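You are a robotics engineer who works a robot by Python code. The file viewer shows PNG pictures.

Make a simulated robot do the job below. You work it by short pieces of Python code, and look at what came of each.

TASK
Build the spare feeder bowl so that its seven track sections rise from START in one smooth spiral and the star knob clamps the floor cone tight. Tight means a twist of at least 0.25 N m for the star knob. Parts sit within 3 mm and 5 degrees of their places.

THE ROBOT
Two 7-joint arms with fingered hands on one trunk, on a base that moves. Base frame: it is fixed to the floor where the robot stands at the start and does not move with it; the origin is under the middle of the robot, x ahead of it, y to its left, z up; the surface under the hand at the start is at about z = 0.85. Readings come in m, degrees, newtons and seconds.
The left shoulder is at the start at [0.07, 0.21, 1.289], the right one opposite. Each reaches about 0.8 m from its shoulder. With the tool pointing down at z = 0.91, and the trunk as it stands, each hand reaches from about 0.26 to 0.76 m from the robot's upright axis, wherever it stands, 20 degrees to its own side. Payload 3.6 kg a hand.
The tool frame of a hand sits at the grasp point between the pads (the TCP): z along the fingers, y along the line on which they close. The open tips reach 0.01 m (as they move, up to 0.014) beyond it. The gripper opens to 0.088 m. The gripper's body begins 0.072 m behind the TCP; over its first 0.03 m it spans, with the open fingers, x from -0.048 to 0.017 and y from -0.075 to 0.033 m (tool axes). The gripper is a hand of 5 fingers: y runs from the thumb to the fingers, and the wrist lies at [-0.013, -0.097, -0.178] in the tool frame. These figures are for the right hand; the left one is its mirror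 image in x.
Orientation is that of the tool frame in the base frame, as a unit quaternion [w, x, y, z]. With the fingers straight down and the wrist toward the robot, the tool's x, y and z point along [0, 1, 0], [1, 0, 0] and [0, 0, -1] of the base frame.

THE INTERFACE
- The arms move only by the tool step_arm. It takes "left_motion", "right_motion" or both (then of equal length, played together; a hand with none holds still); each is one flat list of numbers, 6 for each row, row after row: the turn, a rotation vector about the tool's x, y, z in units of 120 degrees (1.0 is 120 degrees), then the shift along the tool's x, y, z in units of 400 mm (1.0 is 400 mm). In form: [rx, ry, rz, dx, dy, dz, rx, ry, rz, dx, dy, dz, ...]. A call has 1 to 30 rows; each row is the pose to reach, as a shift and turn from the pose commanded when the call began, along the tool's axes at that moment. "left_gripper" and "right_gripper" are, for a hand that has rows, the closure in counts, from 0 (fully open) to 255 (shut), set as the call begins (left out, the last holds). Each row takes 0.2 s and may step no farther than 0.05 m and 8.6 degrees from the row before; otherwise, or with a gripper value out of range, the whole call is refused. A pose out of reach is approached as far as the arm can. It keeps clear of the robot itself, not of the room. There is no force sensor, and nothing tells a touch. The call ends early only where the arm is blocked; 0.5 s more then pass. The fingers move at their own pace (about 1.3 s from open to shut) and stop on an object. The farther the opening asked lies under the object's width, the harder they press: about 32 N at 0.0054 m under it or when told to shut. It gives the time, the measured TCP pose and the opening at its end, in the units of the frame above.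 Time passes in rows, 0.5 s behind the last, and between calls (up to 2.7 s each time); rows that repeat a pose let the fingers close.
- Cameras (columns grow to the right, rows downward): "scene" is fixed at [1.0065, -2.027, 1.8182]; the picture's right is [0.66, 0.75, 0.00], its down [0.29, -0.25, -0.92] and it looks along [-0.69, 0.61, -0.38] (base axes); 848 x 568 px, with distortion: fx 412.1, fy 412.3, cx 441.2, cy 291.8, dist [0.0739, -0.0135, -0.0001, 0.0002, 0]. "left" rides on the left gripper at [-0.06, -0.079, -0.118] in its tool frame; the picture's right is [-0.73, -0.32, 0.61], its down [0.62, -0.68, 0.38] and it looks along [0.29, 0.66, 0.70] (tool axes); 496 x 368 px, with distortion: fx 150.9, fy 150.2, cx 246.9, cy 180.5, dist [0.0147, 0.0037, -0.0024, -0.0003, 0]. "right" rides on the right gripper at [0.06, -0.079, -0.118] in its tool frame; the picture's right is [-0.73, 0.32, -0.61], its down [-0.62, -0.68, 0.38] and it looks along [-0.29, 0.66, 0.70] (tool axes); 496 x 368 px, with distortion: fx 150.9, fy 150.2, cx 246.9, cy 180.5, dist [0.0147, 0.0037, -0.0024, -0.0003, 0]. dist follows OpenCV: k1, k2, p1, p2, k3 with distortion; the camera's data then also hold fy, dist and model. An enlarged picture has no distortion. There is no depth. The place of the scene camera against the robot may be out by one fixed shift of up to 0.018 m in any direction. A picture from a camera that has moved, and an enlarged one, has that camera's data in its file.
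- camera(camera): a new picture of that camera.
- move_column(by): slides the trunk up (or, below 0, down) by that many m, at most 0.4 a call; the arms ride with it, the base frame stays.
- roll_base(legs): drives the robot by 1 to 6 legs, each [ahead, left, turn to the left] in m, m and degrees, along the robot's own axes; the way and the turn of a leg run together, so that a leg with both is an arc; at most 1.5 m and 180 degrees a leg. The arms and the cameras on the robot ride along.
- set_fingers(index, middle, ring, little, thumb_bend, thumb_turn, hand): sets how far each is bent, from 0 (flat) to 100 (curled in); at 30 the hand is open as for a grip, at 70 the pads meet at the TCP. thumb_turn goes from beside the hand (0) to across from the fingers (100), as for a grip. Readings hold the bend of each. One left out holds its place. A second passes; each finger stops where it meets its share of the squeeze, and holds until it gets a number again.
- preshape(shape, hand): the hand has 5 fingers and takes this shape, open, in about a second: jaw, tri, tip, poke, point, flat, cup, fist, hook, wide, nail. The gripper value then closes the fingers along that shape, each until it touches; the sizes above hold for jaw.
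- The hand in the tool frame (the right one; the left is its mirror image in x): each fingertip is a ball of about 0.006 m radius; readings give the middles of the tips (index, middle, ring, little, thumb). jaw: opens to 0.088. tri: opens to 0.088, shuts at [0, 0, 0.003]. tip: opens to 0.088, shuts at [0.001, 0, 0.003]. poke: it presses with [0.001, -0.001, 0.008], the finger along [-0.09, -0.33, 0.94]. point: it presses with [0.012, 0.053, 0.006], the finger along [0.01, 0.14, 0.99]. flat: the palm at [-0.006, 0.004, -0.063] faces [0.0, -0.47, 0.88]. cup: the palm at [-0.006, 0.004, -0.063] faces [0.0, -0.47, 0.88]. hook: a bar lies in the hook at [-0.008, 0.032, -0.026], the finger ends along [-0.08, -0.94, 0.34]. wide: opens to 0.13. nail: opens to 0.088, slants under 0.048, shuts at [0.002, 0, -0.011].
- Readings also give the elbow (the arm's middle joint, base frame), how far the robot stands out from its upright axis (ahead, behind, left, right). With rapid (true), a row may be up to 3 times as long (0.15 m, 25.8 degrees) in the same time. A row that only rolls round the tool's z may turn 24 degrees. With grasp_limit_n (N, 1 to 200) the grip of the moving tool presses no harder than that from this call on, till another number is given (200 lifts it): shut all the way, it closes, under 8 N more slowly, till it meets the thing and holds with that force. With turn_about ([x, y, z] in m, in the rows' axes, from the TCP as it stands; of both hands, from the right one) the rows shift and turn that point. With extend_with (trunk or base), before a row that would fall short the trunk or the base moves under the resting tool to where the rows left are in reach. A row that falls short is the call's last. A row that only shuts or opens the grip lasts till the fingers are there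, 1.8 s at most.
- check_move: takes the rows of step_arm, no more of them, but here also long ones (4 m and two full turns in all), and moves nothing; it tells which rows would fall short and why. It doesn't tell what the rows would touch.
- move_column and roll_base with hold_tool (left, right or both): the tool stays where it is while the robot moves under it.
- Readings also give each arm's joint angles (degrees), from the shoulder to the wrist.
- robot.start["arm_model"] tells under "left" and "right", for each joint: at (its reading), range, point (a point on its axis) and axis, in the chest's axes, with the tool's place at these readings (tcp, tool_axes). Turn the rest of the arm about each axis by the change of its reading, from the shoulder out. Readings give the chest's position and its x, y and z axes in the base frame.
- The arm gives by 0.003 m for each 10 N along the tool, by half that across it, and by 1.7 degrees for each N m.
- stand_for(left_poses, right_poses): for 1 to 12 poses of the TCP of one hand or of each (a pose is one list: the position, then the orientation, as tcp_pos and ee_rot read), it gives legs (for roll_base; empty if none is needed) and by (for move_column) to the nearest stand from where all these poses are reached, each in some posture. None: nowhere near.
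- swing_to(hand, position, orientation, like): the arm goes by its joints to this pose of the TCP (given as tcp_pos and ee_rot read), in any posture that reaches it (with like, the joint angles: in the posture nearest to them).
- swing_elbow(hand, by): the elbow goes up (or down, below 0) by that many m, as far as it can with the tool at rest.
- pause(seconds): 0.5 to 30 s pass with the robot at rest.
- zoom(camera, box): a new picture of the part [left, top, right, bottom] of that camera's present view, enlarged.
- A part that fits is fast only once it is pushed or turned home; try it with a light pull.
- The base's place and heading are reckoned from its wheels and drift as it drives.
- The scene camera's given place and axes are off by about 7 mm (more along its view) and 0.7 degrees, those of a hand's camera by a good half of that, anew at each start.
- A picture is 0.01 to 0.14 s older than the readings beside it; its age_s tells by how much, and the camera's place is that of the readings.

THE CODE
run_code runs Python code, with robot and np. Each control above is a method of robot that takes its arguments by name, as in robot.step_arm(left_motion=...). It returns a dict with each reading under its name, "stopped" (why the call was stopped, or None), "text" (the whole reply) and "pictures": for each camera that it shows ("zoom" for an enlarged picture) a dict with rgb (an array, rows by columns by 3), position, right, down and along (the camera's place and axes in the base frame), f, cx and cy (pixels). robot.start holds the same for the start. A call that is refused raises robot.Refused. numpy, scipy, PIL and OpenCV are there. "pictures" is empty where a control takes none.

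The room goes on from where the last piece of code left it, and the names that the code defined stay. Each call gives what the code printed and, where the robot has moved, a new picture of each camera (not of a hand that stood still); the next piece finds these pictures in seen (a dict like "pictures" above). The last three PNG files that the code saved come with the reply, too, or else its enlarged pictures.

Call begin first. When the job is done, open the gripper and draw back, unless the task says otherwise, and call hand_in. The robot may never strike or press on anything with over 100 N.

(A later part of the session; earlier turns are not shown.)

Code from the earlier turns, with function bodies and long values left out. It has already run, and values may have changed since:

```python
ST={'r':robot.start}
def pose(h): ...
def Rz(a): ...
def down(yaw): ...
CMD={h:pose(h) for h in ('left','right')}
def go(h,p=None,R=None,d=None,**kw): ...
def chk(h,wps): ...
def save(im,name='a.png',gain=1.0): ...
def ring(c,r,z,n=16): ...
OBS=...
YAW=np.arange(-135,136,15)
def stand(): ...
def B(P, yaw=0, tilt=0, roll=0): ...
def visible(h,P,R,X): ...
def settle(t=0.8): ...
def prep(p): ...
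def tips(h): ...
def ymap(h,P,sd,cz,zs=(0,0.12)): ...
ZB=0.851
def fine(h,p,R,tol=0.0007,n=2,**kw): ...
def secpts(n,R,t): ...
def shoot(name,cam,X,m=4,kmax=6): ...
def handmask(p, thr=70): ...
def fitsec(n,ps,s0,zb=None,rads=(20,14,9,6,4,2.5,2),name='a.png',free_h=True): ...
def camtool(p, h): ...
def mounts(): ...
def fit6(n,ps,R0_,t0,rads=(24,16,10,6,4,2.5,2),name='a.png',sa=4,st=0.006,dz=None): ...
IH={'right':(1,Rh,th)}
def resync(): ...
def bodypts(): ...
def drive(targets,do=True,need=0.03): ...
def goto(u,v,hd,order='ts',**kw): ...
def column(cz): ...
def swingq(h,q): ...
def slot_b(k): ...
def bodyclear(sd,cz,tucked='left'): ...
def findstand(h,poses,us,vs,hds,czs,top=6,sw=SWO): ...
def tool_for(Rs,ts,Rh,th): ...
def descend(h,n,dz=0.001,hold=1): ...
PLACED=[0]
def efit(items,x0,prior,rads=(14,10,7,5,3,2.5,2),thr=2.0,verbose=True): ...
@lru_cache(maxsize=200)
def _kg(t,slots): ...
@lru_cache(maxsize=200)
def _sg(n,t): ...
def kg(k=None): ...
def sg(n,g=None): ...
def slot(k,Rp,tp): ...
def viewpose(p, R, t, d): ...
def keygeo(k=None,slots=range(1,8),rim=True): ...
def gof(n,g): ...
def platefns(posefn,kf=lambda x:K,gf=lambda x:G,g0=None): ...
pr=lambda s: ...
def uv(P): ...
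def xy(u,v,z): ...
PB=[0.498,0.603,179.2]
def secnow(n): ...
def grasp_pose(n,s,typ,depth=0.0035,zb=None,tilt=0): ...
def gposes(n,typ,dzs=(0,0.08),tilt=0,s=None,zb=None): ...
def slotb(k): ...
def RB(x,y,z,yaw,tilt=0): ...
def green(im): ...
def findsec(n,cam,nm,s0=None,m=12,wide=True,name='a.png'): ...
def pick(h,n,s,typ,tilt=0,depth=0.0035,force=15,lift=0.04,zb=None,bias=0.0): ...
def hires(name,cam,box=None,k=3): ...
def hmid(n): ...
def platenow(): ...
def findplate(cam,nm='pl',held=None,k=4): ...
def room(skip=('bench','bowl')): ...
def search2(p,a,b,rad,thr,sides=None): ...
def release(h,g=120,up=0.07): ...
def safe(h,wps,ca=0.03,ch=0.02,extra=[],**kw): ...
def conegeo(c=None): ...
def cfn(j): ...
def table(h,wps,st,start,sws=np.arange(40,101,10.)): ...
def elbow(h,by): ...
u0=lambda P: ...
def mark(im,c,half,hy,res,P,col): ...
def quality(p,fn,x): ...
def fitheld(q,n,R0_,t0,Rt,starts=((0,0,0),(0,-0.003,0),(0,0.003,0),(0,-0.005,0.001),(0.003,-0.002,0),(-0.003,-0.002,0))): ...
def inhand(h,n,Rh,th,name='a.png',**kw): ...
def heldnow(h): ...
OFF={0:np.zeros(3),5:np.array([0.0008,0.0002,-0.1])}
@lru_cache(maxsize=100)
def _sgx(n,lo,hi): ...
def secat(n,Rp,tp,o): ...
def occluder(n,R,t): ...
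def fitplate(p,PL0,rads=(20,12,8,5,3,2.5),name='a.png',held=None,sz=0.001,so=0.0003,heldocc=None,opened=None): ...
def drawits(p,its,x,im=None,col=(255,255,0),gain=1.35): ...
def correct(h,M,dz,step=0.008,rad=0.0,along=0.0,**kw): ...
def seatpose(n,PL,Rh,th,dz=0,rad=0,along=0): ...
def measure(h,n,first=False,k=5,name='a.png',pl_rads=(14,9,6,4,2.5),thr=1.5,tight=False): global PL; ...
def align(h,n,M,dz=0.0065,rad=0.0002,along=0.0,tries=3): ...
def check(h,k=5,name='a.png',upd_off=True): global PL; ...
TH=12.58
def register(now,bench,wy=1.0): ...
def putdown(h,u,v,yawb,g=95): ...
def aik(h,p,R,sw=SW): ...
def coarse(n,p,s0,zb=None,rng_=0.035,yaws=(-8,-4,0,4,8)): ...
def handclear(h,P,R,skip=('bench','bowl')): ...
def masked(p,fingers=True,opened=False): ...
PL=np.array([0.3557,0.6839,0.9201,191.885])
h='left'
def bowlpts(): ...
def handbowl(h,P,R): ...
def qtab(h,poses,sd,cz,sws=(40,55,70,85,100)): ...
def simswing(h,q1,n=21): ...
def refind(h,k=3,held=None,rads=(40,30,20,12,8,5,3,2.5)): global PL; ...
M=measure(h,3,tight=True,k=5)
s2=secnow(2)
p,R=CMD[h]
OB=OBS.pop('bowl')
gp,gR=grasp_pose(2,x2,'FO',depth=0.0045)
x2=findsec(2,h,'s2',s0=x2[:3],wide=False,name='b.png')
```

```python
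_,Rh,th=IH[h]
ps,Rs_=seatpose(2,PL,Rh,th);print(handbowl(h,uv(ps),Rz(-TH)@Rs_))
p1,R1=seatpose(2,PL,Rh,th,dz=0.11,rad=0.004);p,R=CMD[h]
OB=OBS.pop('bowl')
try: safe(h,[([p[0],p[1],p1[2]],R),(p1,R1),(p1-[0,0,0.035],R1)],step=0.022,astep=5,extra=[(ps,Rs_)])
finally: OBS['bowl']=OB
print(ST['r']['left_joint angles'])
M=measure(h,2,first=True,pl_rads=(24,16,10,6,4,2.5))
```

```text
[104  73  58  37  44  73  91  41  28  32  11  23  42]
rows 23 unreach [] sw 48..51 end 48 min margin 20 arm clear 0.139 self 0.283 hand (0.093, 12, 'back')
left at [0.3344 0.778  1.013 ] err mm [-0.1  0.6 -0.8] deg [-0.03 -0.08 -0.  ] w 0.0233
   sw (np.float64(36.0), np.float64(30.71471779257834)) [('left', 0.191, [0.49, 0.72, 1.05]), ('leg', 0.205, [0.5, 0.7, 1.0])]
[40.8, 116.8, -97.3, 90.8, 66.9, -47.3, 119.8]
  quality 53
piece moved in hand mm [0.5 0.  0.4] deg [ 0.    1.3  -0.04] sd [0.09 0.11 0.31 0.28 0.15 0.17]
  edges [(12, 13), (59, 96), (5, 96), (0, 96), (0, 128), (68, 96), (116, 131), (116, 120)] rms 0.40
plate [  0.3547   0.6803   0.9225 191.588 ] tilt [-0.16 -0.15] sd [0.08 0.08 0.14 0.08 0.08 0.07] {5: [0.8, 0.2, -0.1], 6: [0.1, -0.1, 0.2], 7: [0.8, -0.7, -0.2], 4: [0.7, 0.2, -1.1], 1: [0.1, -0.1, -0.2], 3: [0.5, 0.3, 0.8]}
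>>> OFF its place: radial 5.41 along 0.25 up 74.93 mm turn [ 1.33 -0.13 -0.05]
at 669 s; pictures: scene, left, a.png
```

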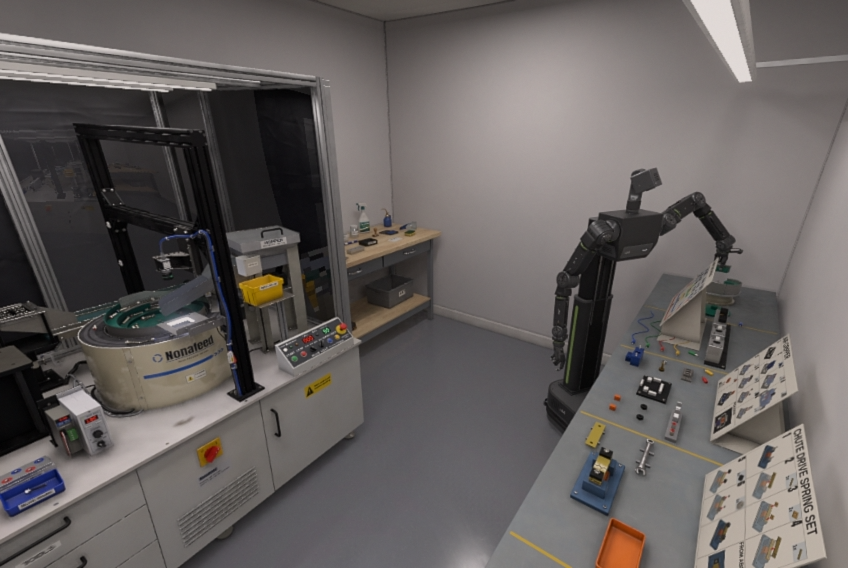

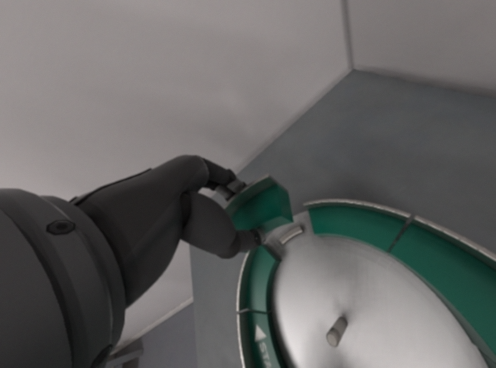

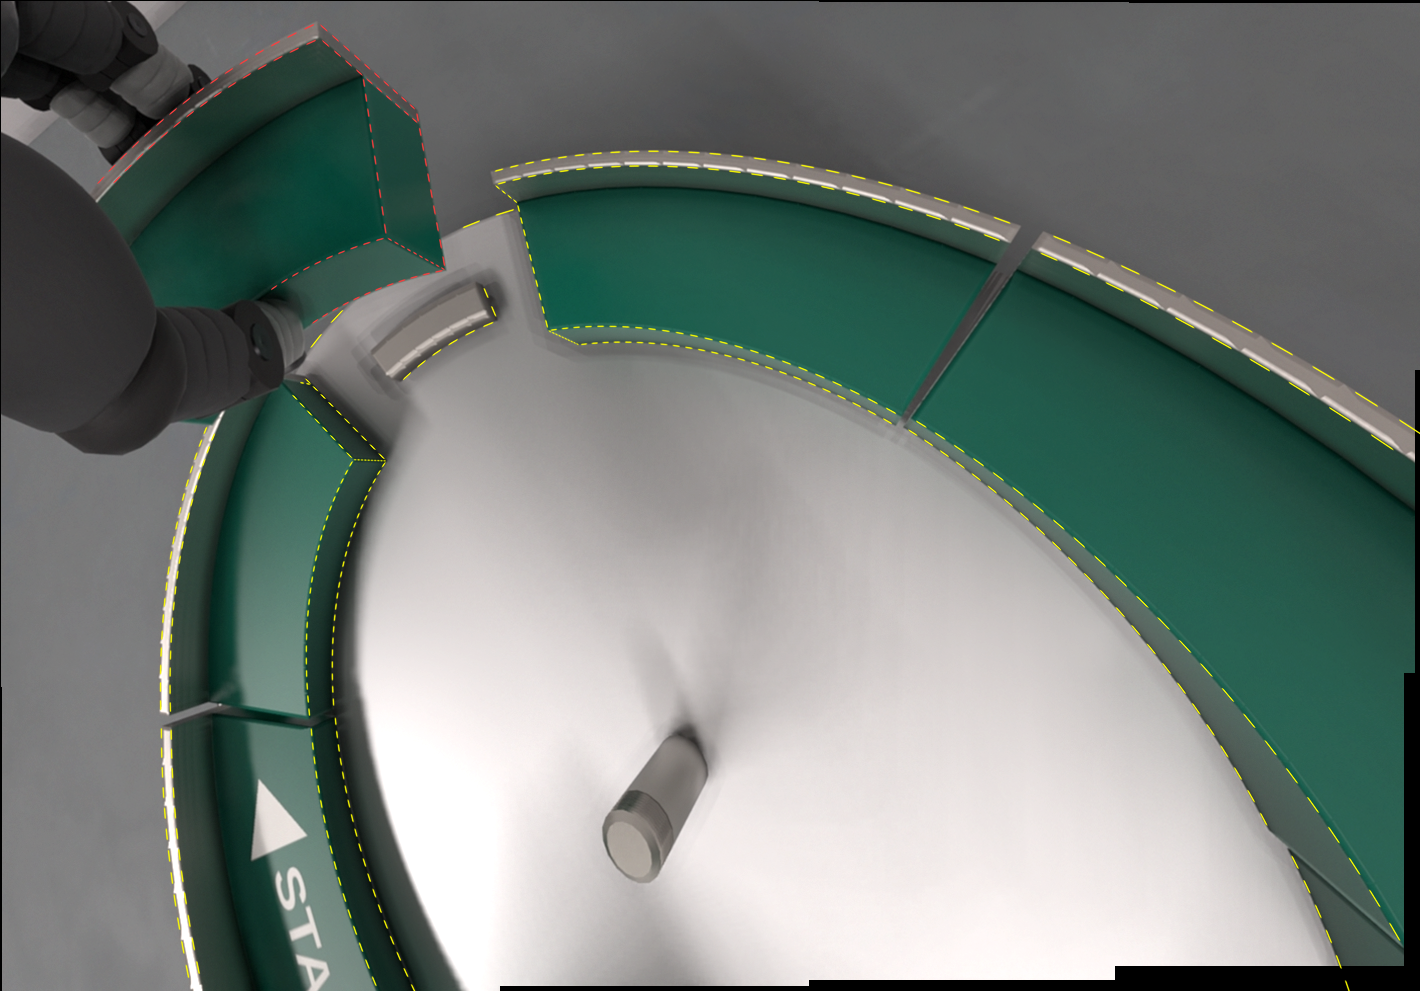

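```python
correct(h,M,0.05,rad=0.006,step=0.008);M=measure(h,2,name='b.png',k=4)
if abs(M['e'][1])>0.001: correct(h,M,0.05,rad=0.006,step=0.004);M=measure(h,2,name='b.png',k=4,tight=True)
correct(h,M,0.011,rad=0.006,step=0.005);M=measure(h,2,tight=True,k=5)
```

```text
edges [(98, 171)] rms 0.33
piece moved in hand mm [ 0.3 -0.  -0.1] deg [-0.08  0.18  0.86] sd [0.1  0.14 0.33 0.29 0.18 0.21]
  edges [(8, 8), (50, 96), (0, 95), (0, 96), (0, 128), (54, 96), (100, 113), (116, 120)] rms 0.38
plate [  0.3549   0.6805   0.9225 191.5081] tilt [-0.08 -0.15] sd [0.1  0.1  0.13 0.09 0.09 0.07] {5: [0.8, 0.2, -0.1], 6: [0.1, -0.1, 0.2], 7: [0.8, -0.7, -0.2], 4: [0.8, 0.2, -1.1], 1: [0.1, -0.1, -0.1], 3: [0.6, 0.2, 0.7]}
>>> OFF its place: radial 4.24 along 0.54 up 50.62 mm turn [ 0.66 -0.16 -0.88]
  edges [(71, 141)] rms 0.40
piece moved in hand mm [-0.3 -0.1 -0. ] deg [-0.06  0.13 -0.05] sd [0.16 0.09 0.19 0.2  0.23 0.2 ]
  edges [(0, 0), (29, 95), (0, 95), (0, 96), (0, 130), (40, 96), (95, 118), (116, 120)] rms 0.43
plate [  0.3557   0.6815   0.9209 191.4608] tilt [-0.14 -0.32] sd [0.09 0.15 0.07 0.1  0.08 0.05] {5: [0.8, 0.2, -0.1], 6: [0.1, -0.1, 0.2], 7: [0.8, -0.7, -0.2], 4: [0.5, 0.3, -1.1], 1: [0.1, -0.1, -0.2], 3: [0.4, 0.2, 0.7]}
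>>> OFF its place: radial 5.78 along 0.04 up 10.04 mm turn [-0.12  0.04  0.08]
at 674 s; pictures: scene, left, b.png, a.png
```

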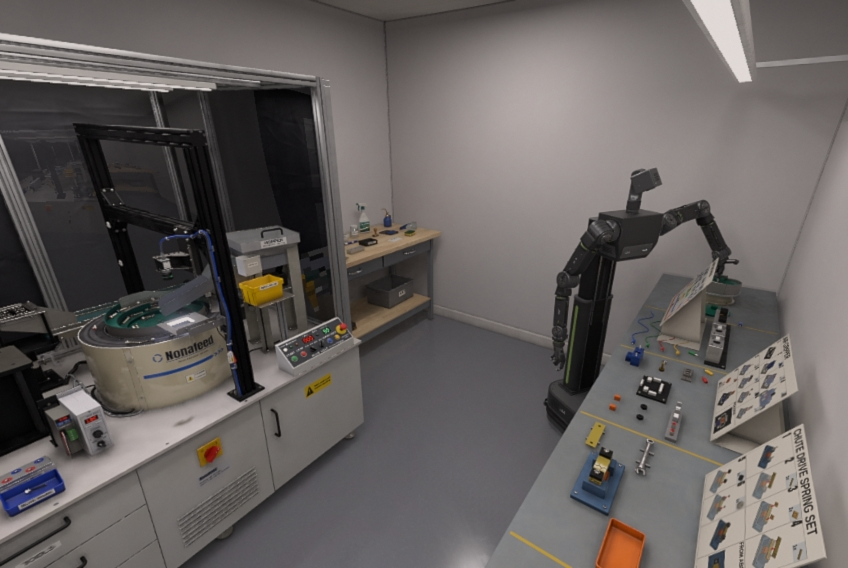

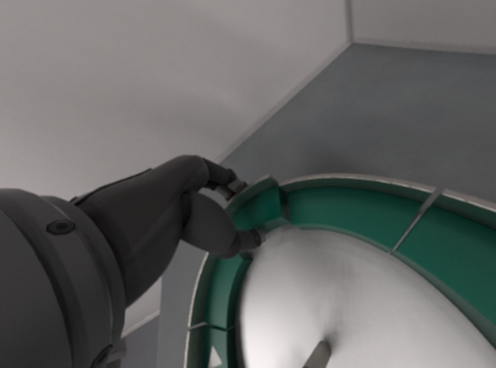

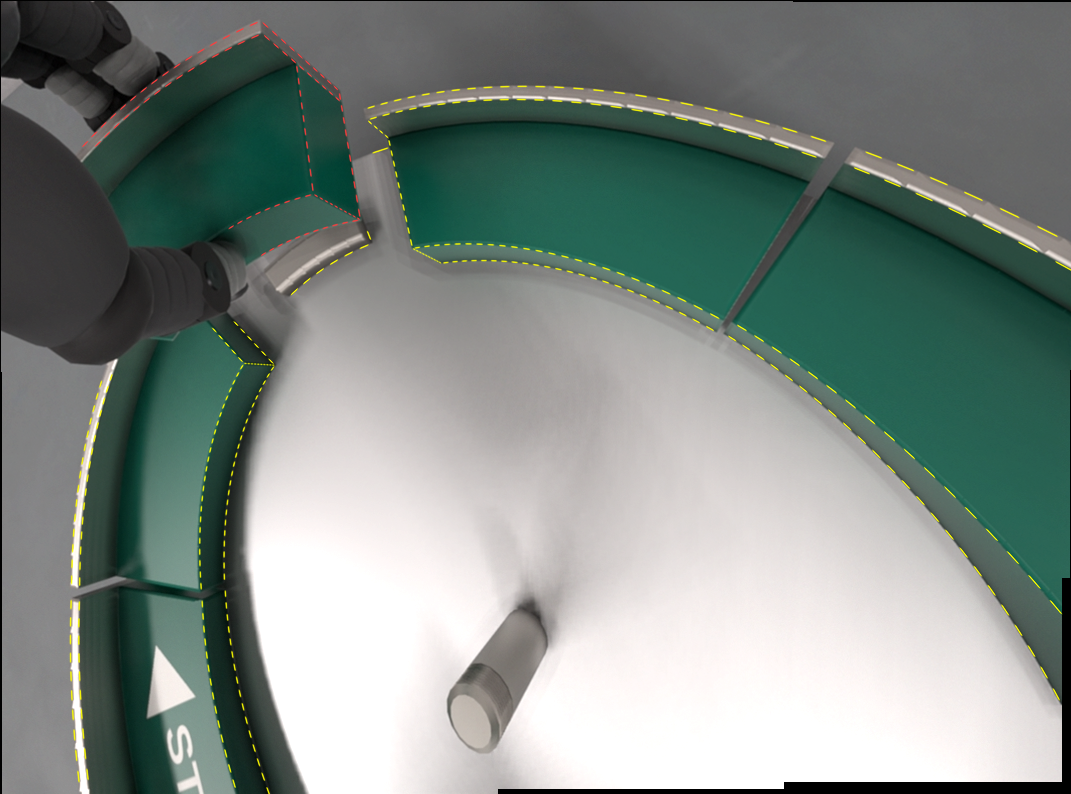

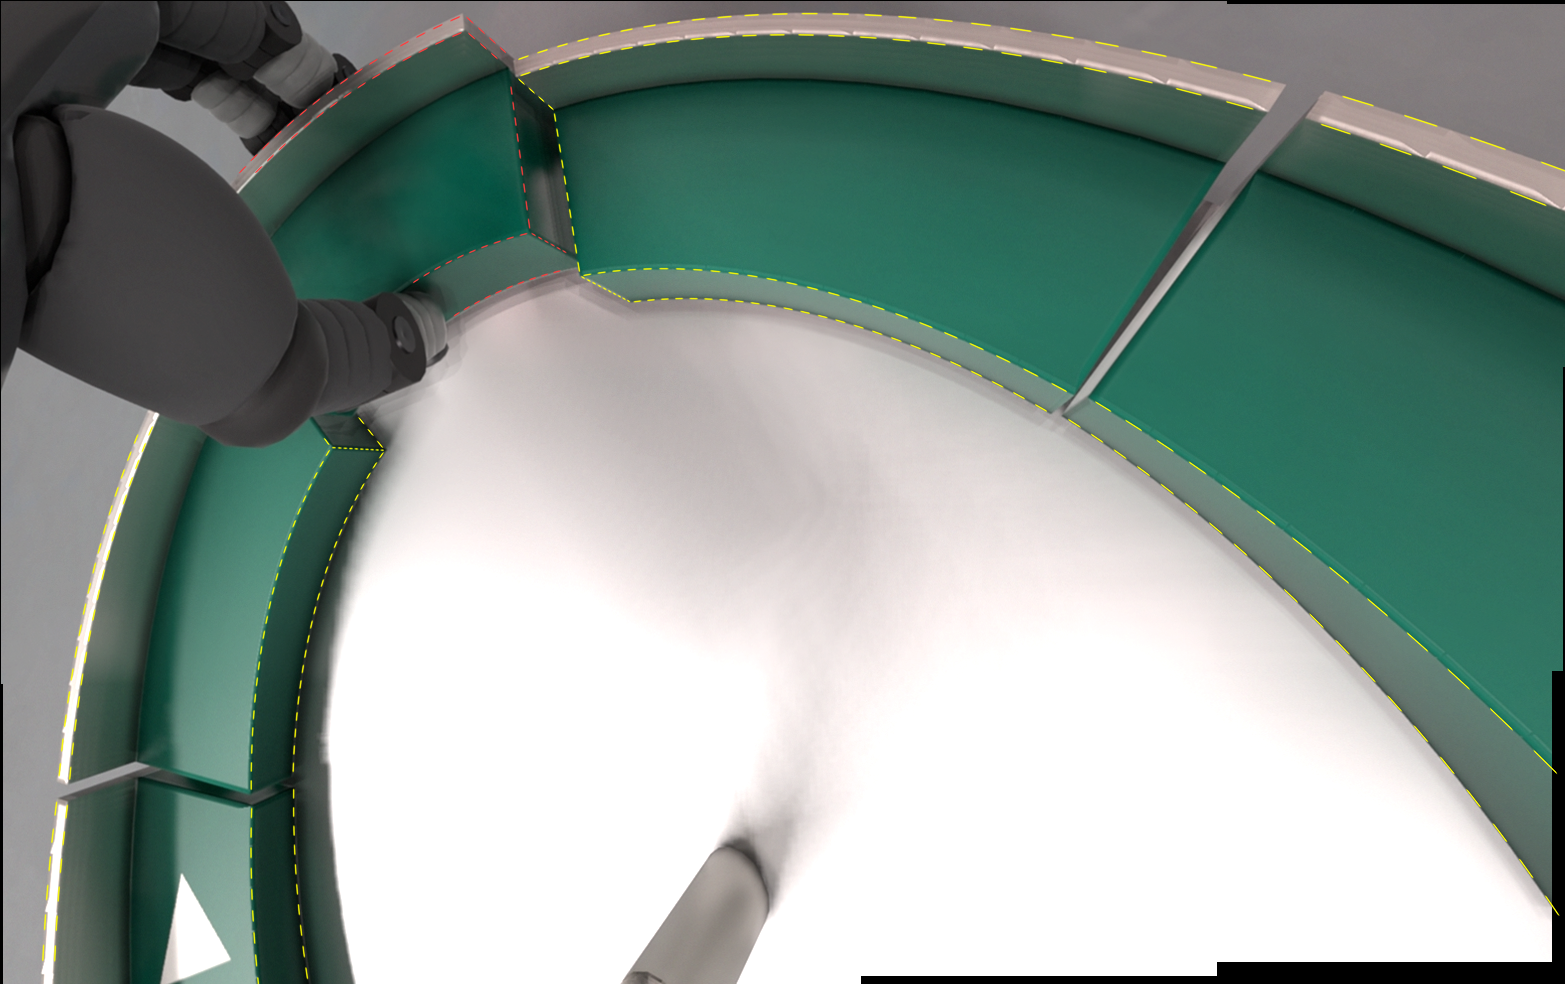

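```python
M=align(h,2,M,dz=0.0075,rad=0.0005,along=0.0001,tries=4)
```

```text
edges [(68, 143)] rms 0.38
piece moved in hand mm [-0.1 -0.1 -0.2] deg [ 0.04 -0.06 -0.04] sd [0.15 0.08 0.18 0.19 0.22 0.18]
  edges [(0, 0), (34, 96), (0, 95), (0, 96), (0, 125), (46, 96), (79, 109), (107, 120)] rms 0.45
plate [  0.3564   0.6814   0.9216 191.5747] tilt [-0.11 -0.35] sd [0.08 0.14 0.06 0.1  0.08 0.05] {5: [0.8, 0.2, -0.1], 6: [0.1, -0.1, 0.2], 7: [0.8, -0.7, -0.2], 4: [0.4, 0.3, -1.1], 1: [0.3, -0.0, -0.4], 3: [0.3, 0.2, 0.7]}
>>> OFF its place: radial 0.05 along -0.12 up 7.75 mm turn [-0.27  0.17  0.07]
at 676 s; pictures: scene, left, a.png
```

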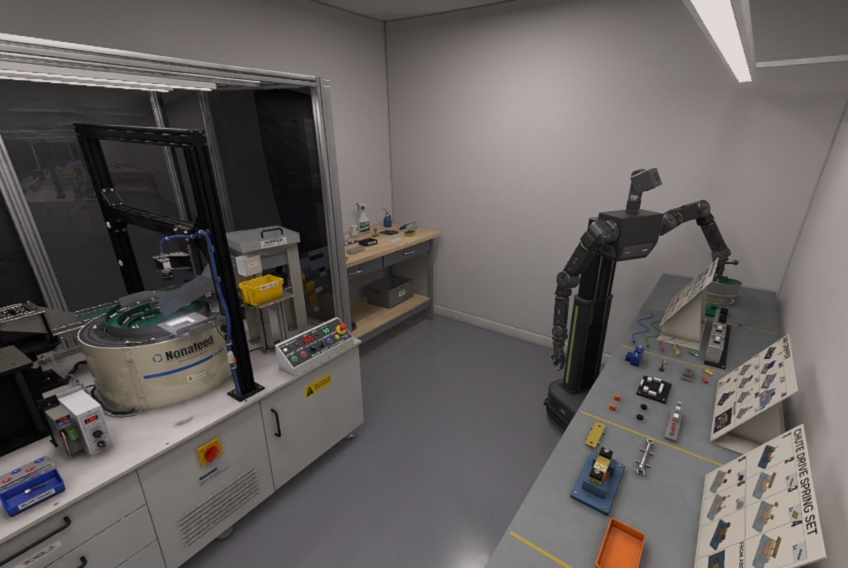

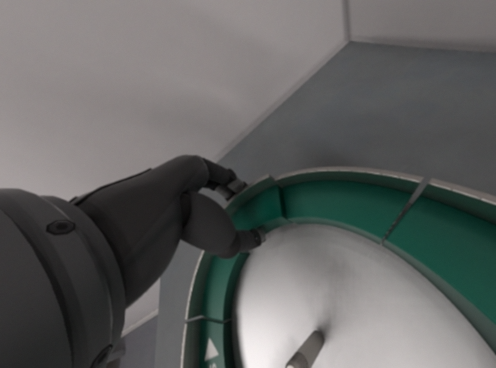

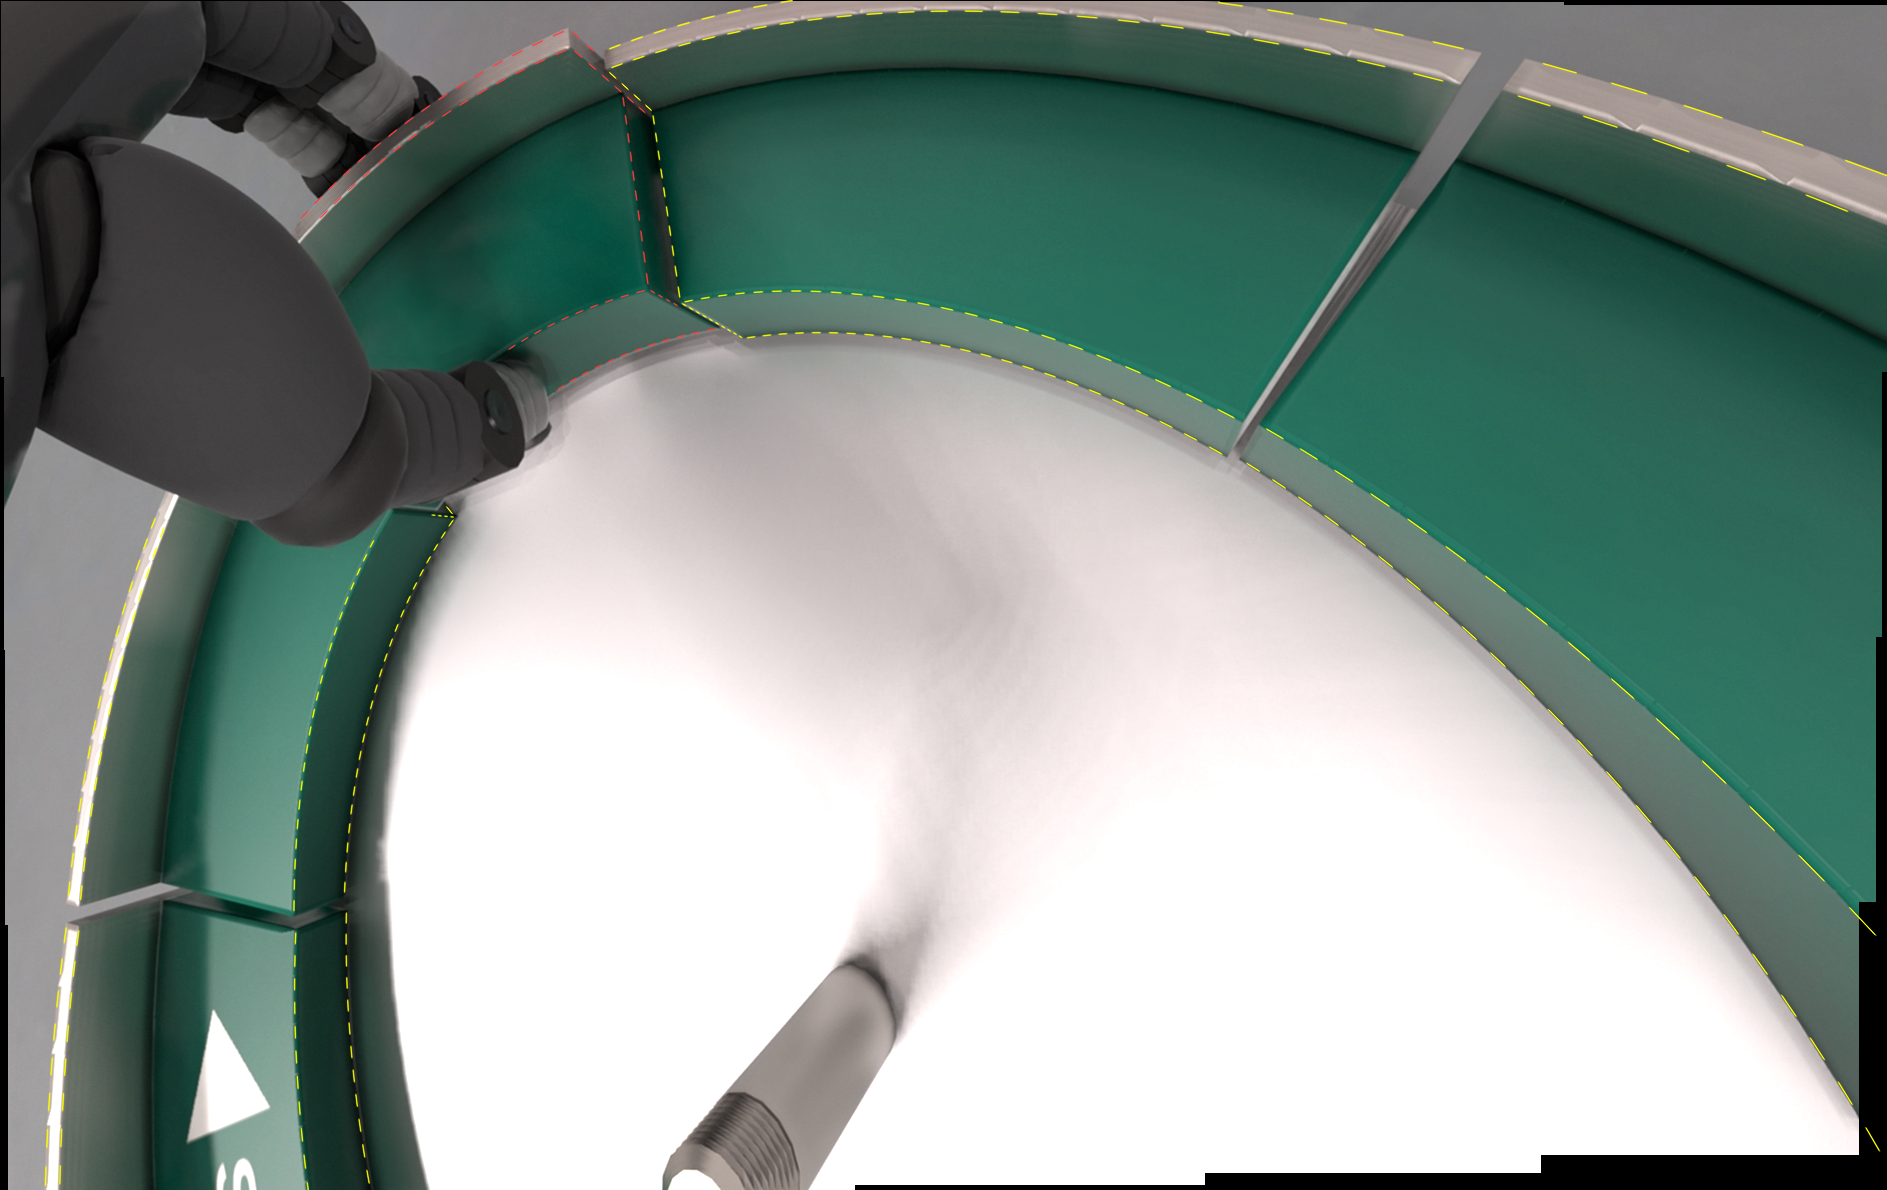

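```python
go(h,d=M['Rk']@[0.0005,0.0002,-(M['e'][2]+0.0015)],step=0.0015,hold=2);M=measure(h,2,tight=True,k=4)
```

```text
left at [0.3361 0.774  0.9394] err mm [ 1.  -0.9  1.9] deg [ 0.1   0.21 -0.05] w 0.0237
  edges [(67, 138)] rms 0.39
piece moved in hand mm [-0.2 -0.2  0.1] deg [-0.09  0.19  0.06] sd [0.16 0.1  0.21 0.22 0.24 0.2 ]
  edges [(0, 0), (32, 96), (0, 96), (0, 96), (0, 119), (41, 96), (78, 121), (82, 120)] rms 0.42
plate [  0.3554   0.6822   0.922  191.4214] tilt [-0.09 -0.35] sd [0.1  0.17 0.08 0.12 0.08 0.06] {5: [0.8, 0.2, -0.1], 6: [0.1, -0.1, 0.2], 7: [0.8, -0.7, -0.2], 4: [0.6, 0.3, -1.1], 1: [0.3, 0.0, -0.2], 3: [0.4, 0.1, 0.7]}
>>> OFF its place: radial 0.41 along -0.13 up -0.16 mm turn [ 0.23 -0.26  0.1 ]
at 678 s; pictures: scene, left, a.png
```

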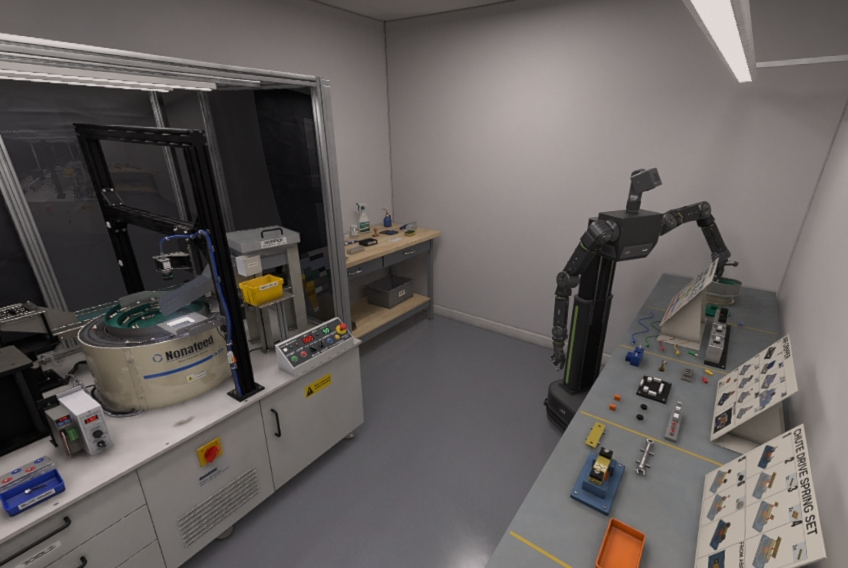

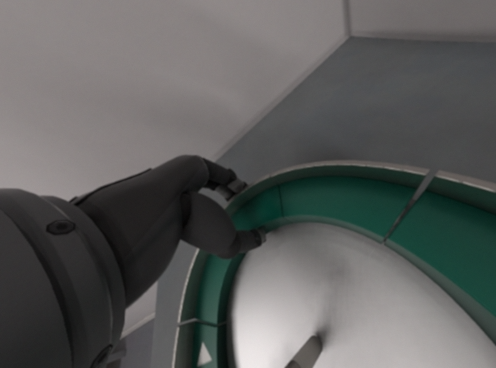

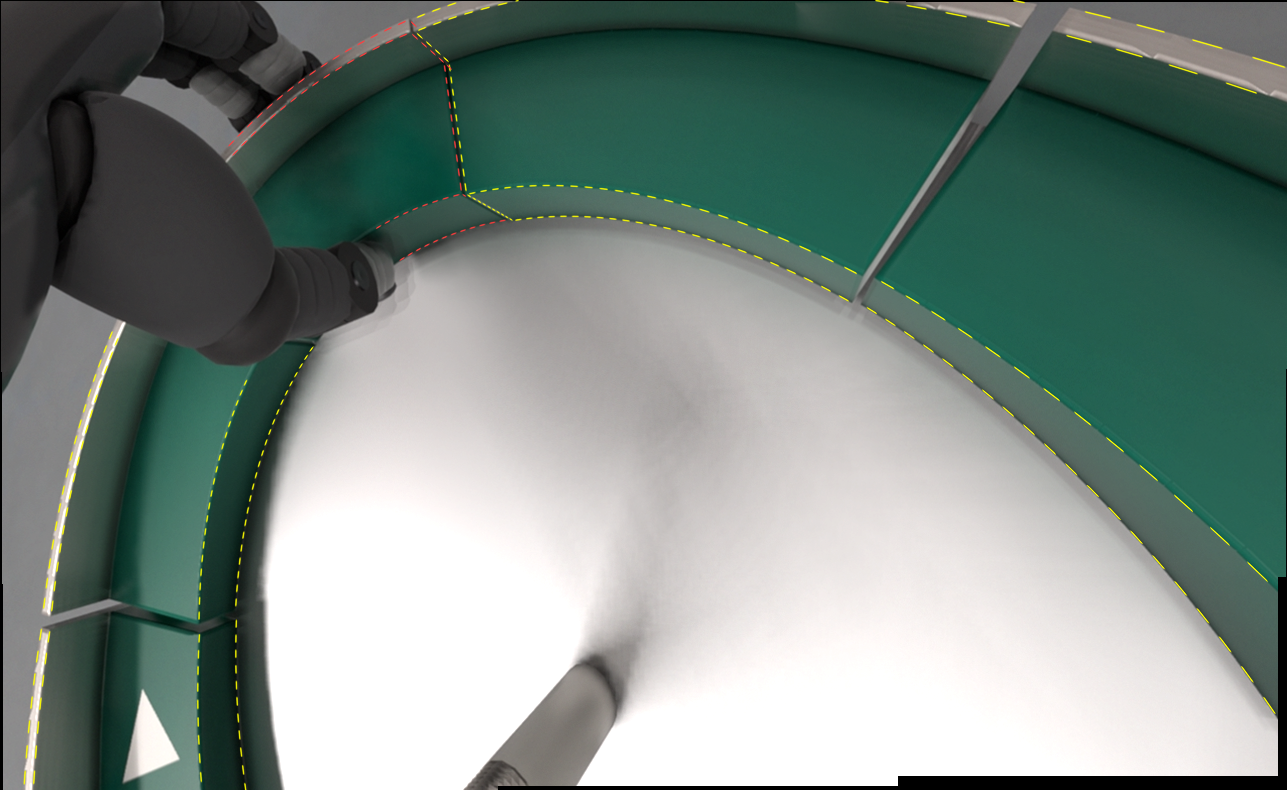

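```python
go(h,d=[0,0,0.0008],quiet=True,hold=1)
release(h,up=0.11); PLACED.append(2); OFF[2]=np.array([0.0004,-0.0001,0.1]); IH[h]=None
BP=bowlpts()
safe(h,[B([0.47,0.63,1.09],30)],step=0.025)
check(h,k=5)
register([PL[0],PL[1],PL[3]],PB)
```

```text
left at [0.3336 0.7745 1.0485] err mm [-1.5 -0.4  0.2] deg [ 0.24 -0.01 -0.05] w 0.0472
rows 8 unreach [] sw 42..42 end 42 min margin 6 arm clear 0.186 self 0.225 hand (0.212, 12, 'left')
left at [0.3204 0.7019 1.0895] err mm [-1.9  1.2 -0.5] deg [ 0.18 -0.45  0.32] w 0.0472
   sw (np.float64(33.0), np.float64(6.995545875023822)) [('support', 0.209, [0.13, 0.17, 1.24]), ('board', 0.233, [0.13, 0.17, 1.24])]
  edges [(2, 2), (76, 83), (94, 94), (77, 89), (86, 86), (96, 96), (24, 96), (69, 96), (48, 96)] rms 0.43
plate [  0.3561   0.6806   0.9205 191.1909] tilt [ 0.1  -0.13] sd [0.05 0.14 0.16 0.34 0.08 0.08] {5: [0.6, -0.1, -0.3], 6: [0.1, -0.0, 0.2], 7: [0.7, 0.0, 0.5], 4: [0.8, -0.2, -1.4], 1: [4.5, -1.2, 2.2], 3: [0.9, -0.1, 0.3], 2: [0.9, -0.3, 0.1]}
section 5 radial 0.61 along -0.07 yaw -0.29 sd [0.15 0.57 0.36] | free fit: up 1.45 (sd 0.67) tilt [ 0.62 -0.48]
section 6 radial 0.14 along -0.04 yaw 0.23 sd [0.16 0.59 0.37] | free fit: up 0.72 (sd 0.51) tilt [-0.14 -0.13]
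section 7 radial 0.65 along 0.05 yaw 0.49 sd [0.12 0.54 0.34] | free fit: up -1.73 (sd 0.53) tilt [1.15 1.08]
section 4 radial 0.78 along -0.16 yaw -1.39 sd [0.14 0.57 0.37] | free fit: up -1.16 (sd 0.79) tilt [ 0.41 -0.12]
section 1 radial 4.51 along -1.17 yaw 2.24 sd [0.14 0.61 0.41] | free fit: up -0.54 (sd 1.28) tilt [-0.1  -2.97]
section 3 radial 0.90 along -0.12 yaw 0.27 sd [0.16 0.59 0.37] | free fit: up -1.11 (sd 0.85) tilt [ 0.08 -0.71]
section 2 radial 0.86 along -0.26 yaw 0.10 sd [0.16 0.6  0.38] | free fit: up 0.03 (sd 1.24) tilt [-0.24 -0.78]
map: O [-0.0058 -0.0127  0.    ] TH 11.99 stand [  0.029   0.123 -32.091]
at 687 s; pictures: scene, left, a.png
```

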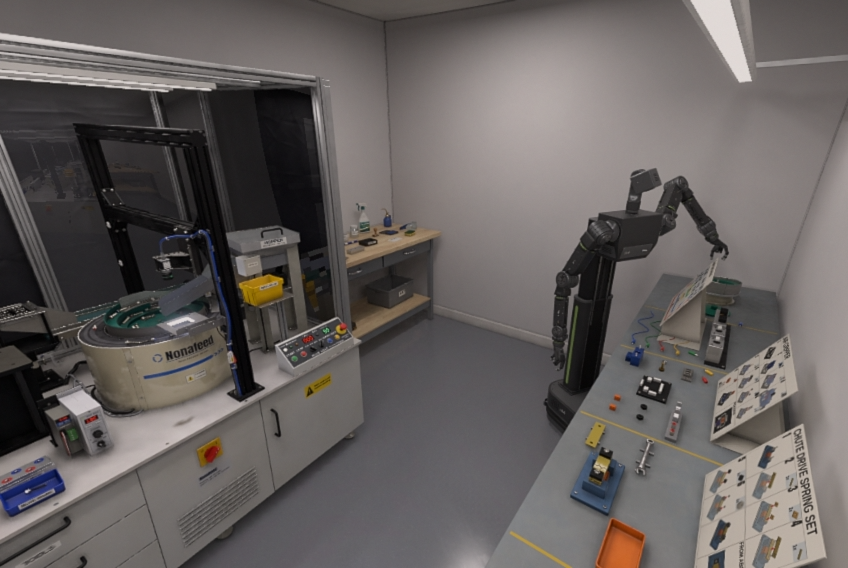

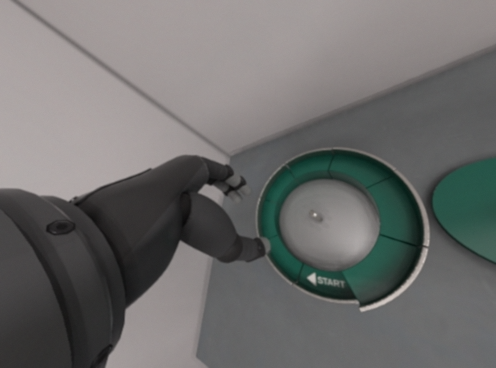

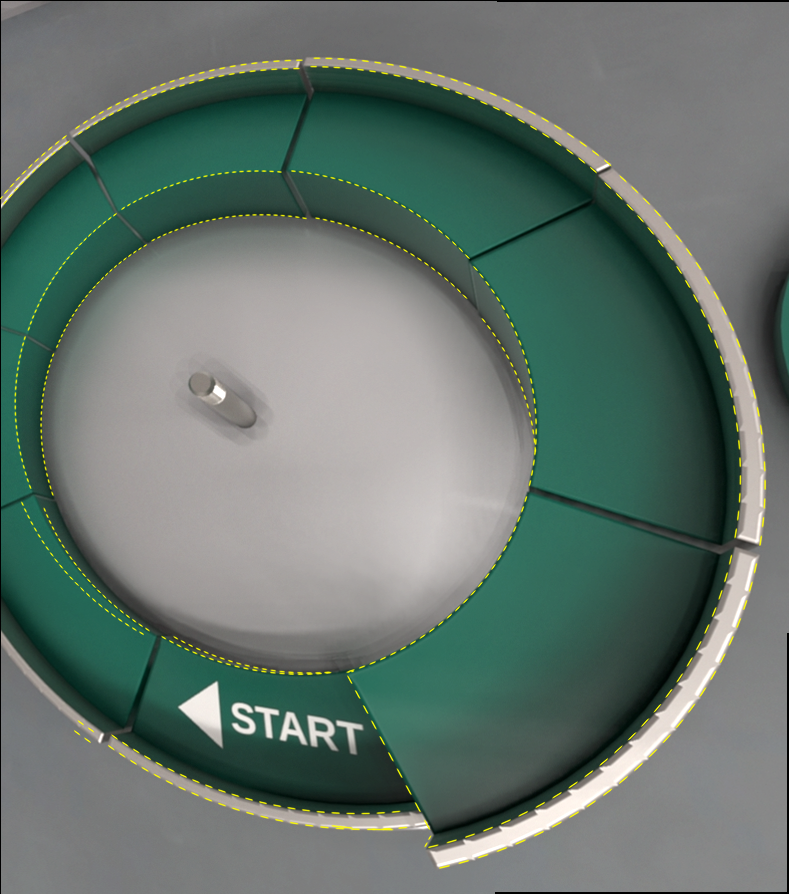

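```python
OB=OBS.pop('bowl')
print(' '.join(str(y) for y in YAW))
spots={'cone':[0.5095,0.3845,0.88],'knob':[0.37,0.325,0.865],'ctr':[PB[0],PB[1],0.955]}
for sd,cz in [(stand()[0],1.32),(stand()[0],1.38),((-0.05,0.12,-32),1.32),((-0.1,0.2,-30),1.32),((-0.1,0.12,-30),1.32),((-0.15,0.2,-30),1.32),((-0.12,0.26,-15),1.32),((-0.1,0.1,-15),1.32),((-0.1,0.2,-45),1.32)]:
    print(np.round(sd,3),cz)
    for k,P in spots.items(): print('  ',k.ljust(5),ymap('left',P,sd,cz,zs=(0,0.08)))
OBS['bowl']=OB
for k,P in spots.items(): print(k,[(y,handclear('left',np.array(P),down(y))[0],int(handbowl('left',np.array(P),down(y)).min())) for y in range(-135,136,15)])
```

```text
-135 -120 -105 -90 -75 -60 -45 -30 -15 0 15 30 45 60 75 90 105 120 135
[  0.029   0.123 -32.091] 1.32
   cone  ###########+.......
   knob  #####++............
   ctr   ....+##############
[  0.029   0.123 -32.091] 1.38
   cone  ###########+.......
   knob  ########+++++......
   ctr   ....+##############
[ -0.05   0.12 -32.  ] 1.32
   cone  .+#########+.......
   knob  ########++.........
   ctr   .....#############.
[ -0.1   0.2 -30. ] 1.32
   cone  .+#########+.......
   knob  ##########.........
   ctr   ....+##########+...
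[ -0.1    0.12 -30.  ] 1.32
   cone  ..+########+.......
   knob  ###########++......
   ctr   ......##########++.
[ -0.15   0.2  -30.  ] 1.32
   cone  ...########+.......
   knob  ##########+........
   ctr   .....##########++..
[ -0.12   0.26 -15.  ] 1.32
   cone  ...########+.......
   knob  ##########++++.....
   ctr   ....#########++....
[ -0.1   0.1 -15. ] 1.32
   cone  ...+#######+.......
   knob  ###########+.......
   ctr   .......########+...
[ -0.1   0.2 -45. ] 1.32
   cone  .##########+.......
   knob  ########+++........
   ctr   ....+#############+
cone [(-135, 0.059, -7), (-120, 0.06, -10), (-105, 0.059, -4), (-90, 0.059, 8), (-75, 0.058, 11), (-60, 0.061, 13), (-45, 0.067, 21), (-30, 0.075, 33), (-15, 0.063, 49), (0, 0.043, 57), (15, 0.032, 55), (30, 0.026, 49), (45, 0.016, 45), (60, 0.008, 46), (75, 0.009, 47), (90, 0.007, 46), (105, 0.022, 46), (120, 0.035, 49), (135, 0.041, 55)]
knob [(-135, 0.027, 66), (-120, 0.028, 70), (-105, 0.029, 66), (-90, 0.029, 71), (-75, 0.029, 84), (-60, 0.032, 103), (-45, 0.038, 126), (-30, 0.039, 137), (-15, 0.039, 137), (0, 0.026, 136), (15, 0.01, 133), (30, -0.003, 133), (45, -0.024, 136), (60, -0.029, 134), (75, -0.028, 134), (90, -0.035, 137), (105, -0.042, 142), (120, -0.047, 150), (135, -0.038, 158)]
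ctr [(-135, 0.184, 21), (-120, 0.202, 21), (-105, 0.222, 22), (-90, 0.215, 22), (-75, 0.215, 23), (-60, 0.221, 24), (-45, 0.234, 25), (-30, 0.252, 26), (-15, 0.251, 28), (0, 0.251, 28), (15, 0.233, 24), (30, 0.218, 24), (45, 0.209, 25), (60, 0.21, 26), (75, 0.201, 27), (90, 0.196, 28), (105, 0.199, 28), (120, 0.189, 28), (135, 0.178, 28)]
at 687 s; pictures: none, as the robot has not moved
```

```python
column(1.37)
safe(h,[B([0.5095,0.43,1.12],-10),B([0.5095,0.3845,1.0],-10)],step=0.025,extra=[B([0.5095,0.3845,0.95],-10)],grip=90)
print(ST['r']['left_joint angles'])
def conepts(R,t): return np.r_[ring([0,0],0.079,0.0,48),ring([0,0],0.079,0.008,48),ring([0,0],0.017,0.036,12)]@R.T+t
def shootcone(nm,R,t,k=5,extra=None):
    settle(0.6);P,Rm=pose(h);X=conepts(R,t)
    if extra is not None: X=np.r_[X,extra]
    return shoot(nm,h,X[visible(h,P,Rm,X)],m=5,kmax=k)
c0=np.array(xy(0.5095,0.3845,ZB));p=shootcone('c1',np.eye(3),c0);q=masked(p,True,True)
fn=lambda x:(*conegeo(),np.eye(3),c0+x[:3])
x,sd=efit([(q,fn)],np.zeros(3),lambda x:np.r_[x[2]/0.001],rads=(24,14,9,6,4,2.5,2));c1=c0+x;print(c1,uv(c1),sd*1e3)
save(drawits(p,[(q,fn)],x),'a.png')
```

```text
chest z 1.3682
rows 14 unreach [] sw 33..33 end 33 min margin 7 arm clear 0.103 self 0.233 hand (0.047, 5, 'board')
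left at [0.4125 0.4692 1.0018] err mm [-0.2 -0.1  1.8] deg [-0.17  0.32 -0.05] w 0.0584
   sw (np.float64(51.0), np.float64(18.88880644555232)) [('board', 0.048, [0.42, 0.34, 1.12]), ('valve', 0.061, [0.51, 0.38, 0.98])]
[63.8, 111.9, -115.9, 126.0, 5.1, -29.8, 93.2]
  edges [(100, 122)] rms 0.46
[0.414  0.4715 0.8535] [0.5112 0.3864 0.8535] [0.0499 0.0561 0.2346]
at 693 s; pictures: scene, right, left, a.png
```

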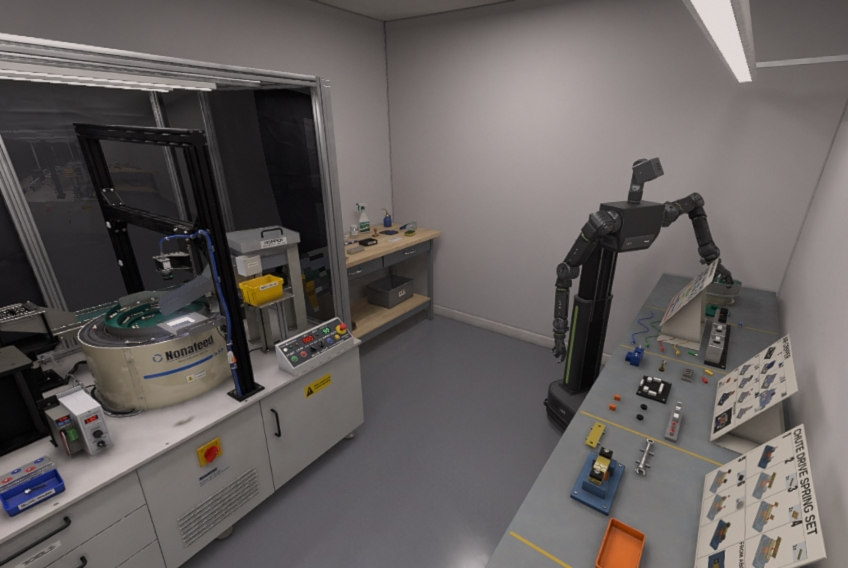

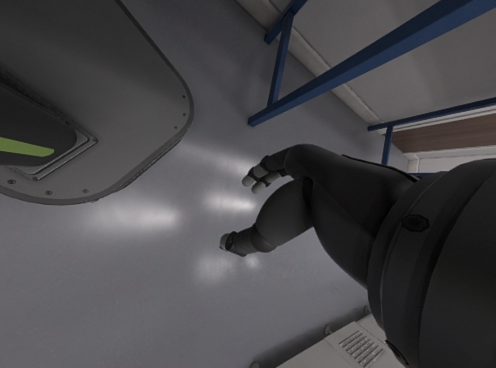

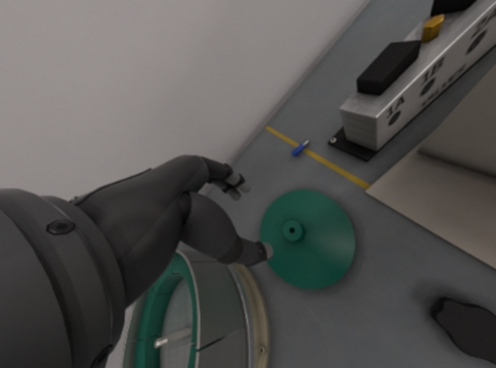

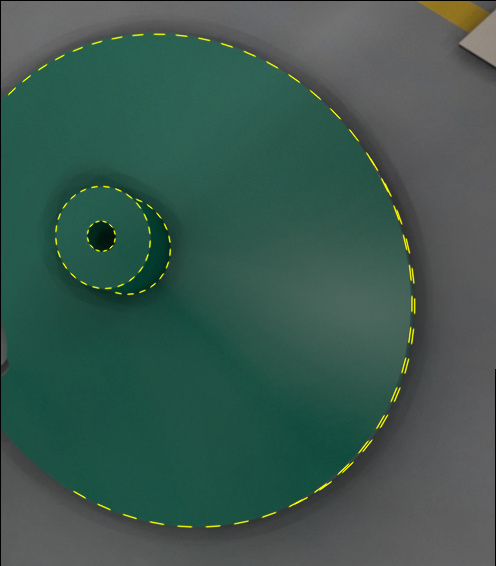

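```python
gR=B([0,0,0],-10)[1]
fine(h,[c1[0],c1[1],ZB+0.07],gR,step=0.015,n=1)
c0=np.array([c1[0],c1[1],ZB]);p=shootcone('c2',np.eye(3),c0);q=masked(p,True,True)
fn=lambda x:(*conegeo(),np.eye(3),c0+x[:3])
x,sd=efit([(q,fn)],np.zeros(3),lambda x:np.r_[x[2]/0.001],rads=(14,9,6,4,2.5,2));c2=c0+x;print(c2,uv(c2),sd*1e3)
save(drawits(p,[(q,fn)],x),'a.png')
gp=np.array([c2[0],c2[1],ZB+0.029])+gR@[0,0.001,0];print(chk(h,[(gp,gR)]),ST['r']['left_joint angles'])
```

```text
left at [0.4132 0.4729 0.9207] uv [0.5107 0.3879 0.9207] err mm [-0.8  1.4 -0.3] deg [-0.17  0.32 -0.05] sw (np.float64(36.0), np.float64(17.200600310530007)) w 0.0584
  edges [(81, 122)] rms 0.52
[0.4131 0.4721 0.8539] [0.5105 0.3871 0.8539] [0.0394 0.0447 0.156 ]
every row is in reach
left fingertips at the last pose, as now bent (base frame): [[0.446, 0.464, 0.876], [0.446, 0.479, 0.877], [0.406, 0.492, 0.928], [0.405, 0.501, 0.933], [0.377, 0.47, 0.878]] [66.3, 96.9, -131.7, 113.2, -20.3, -32.0, 123.0]
at 698 s; pictures: scene, left, a.png
```

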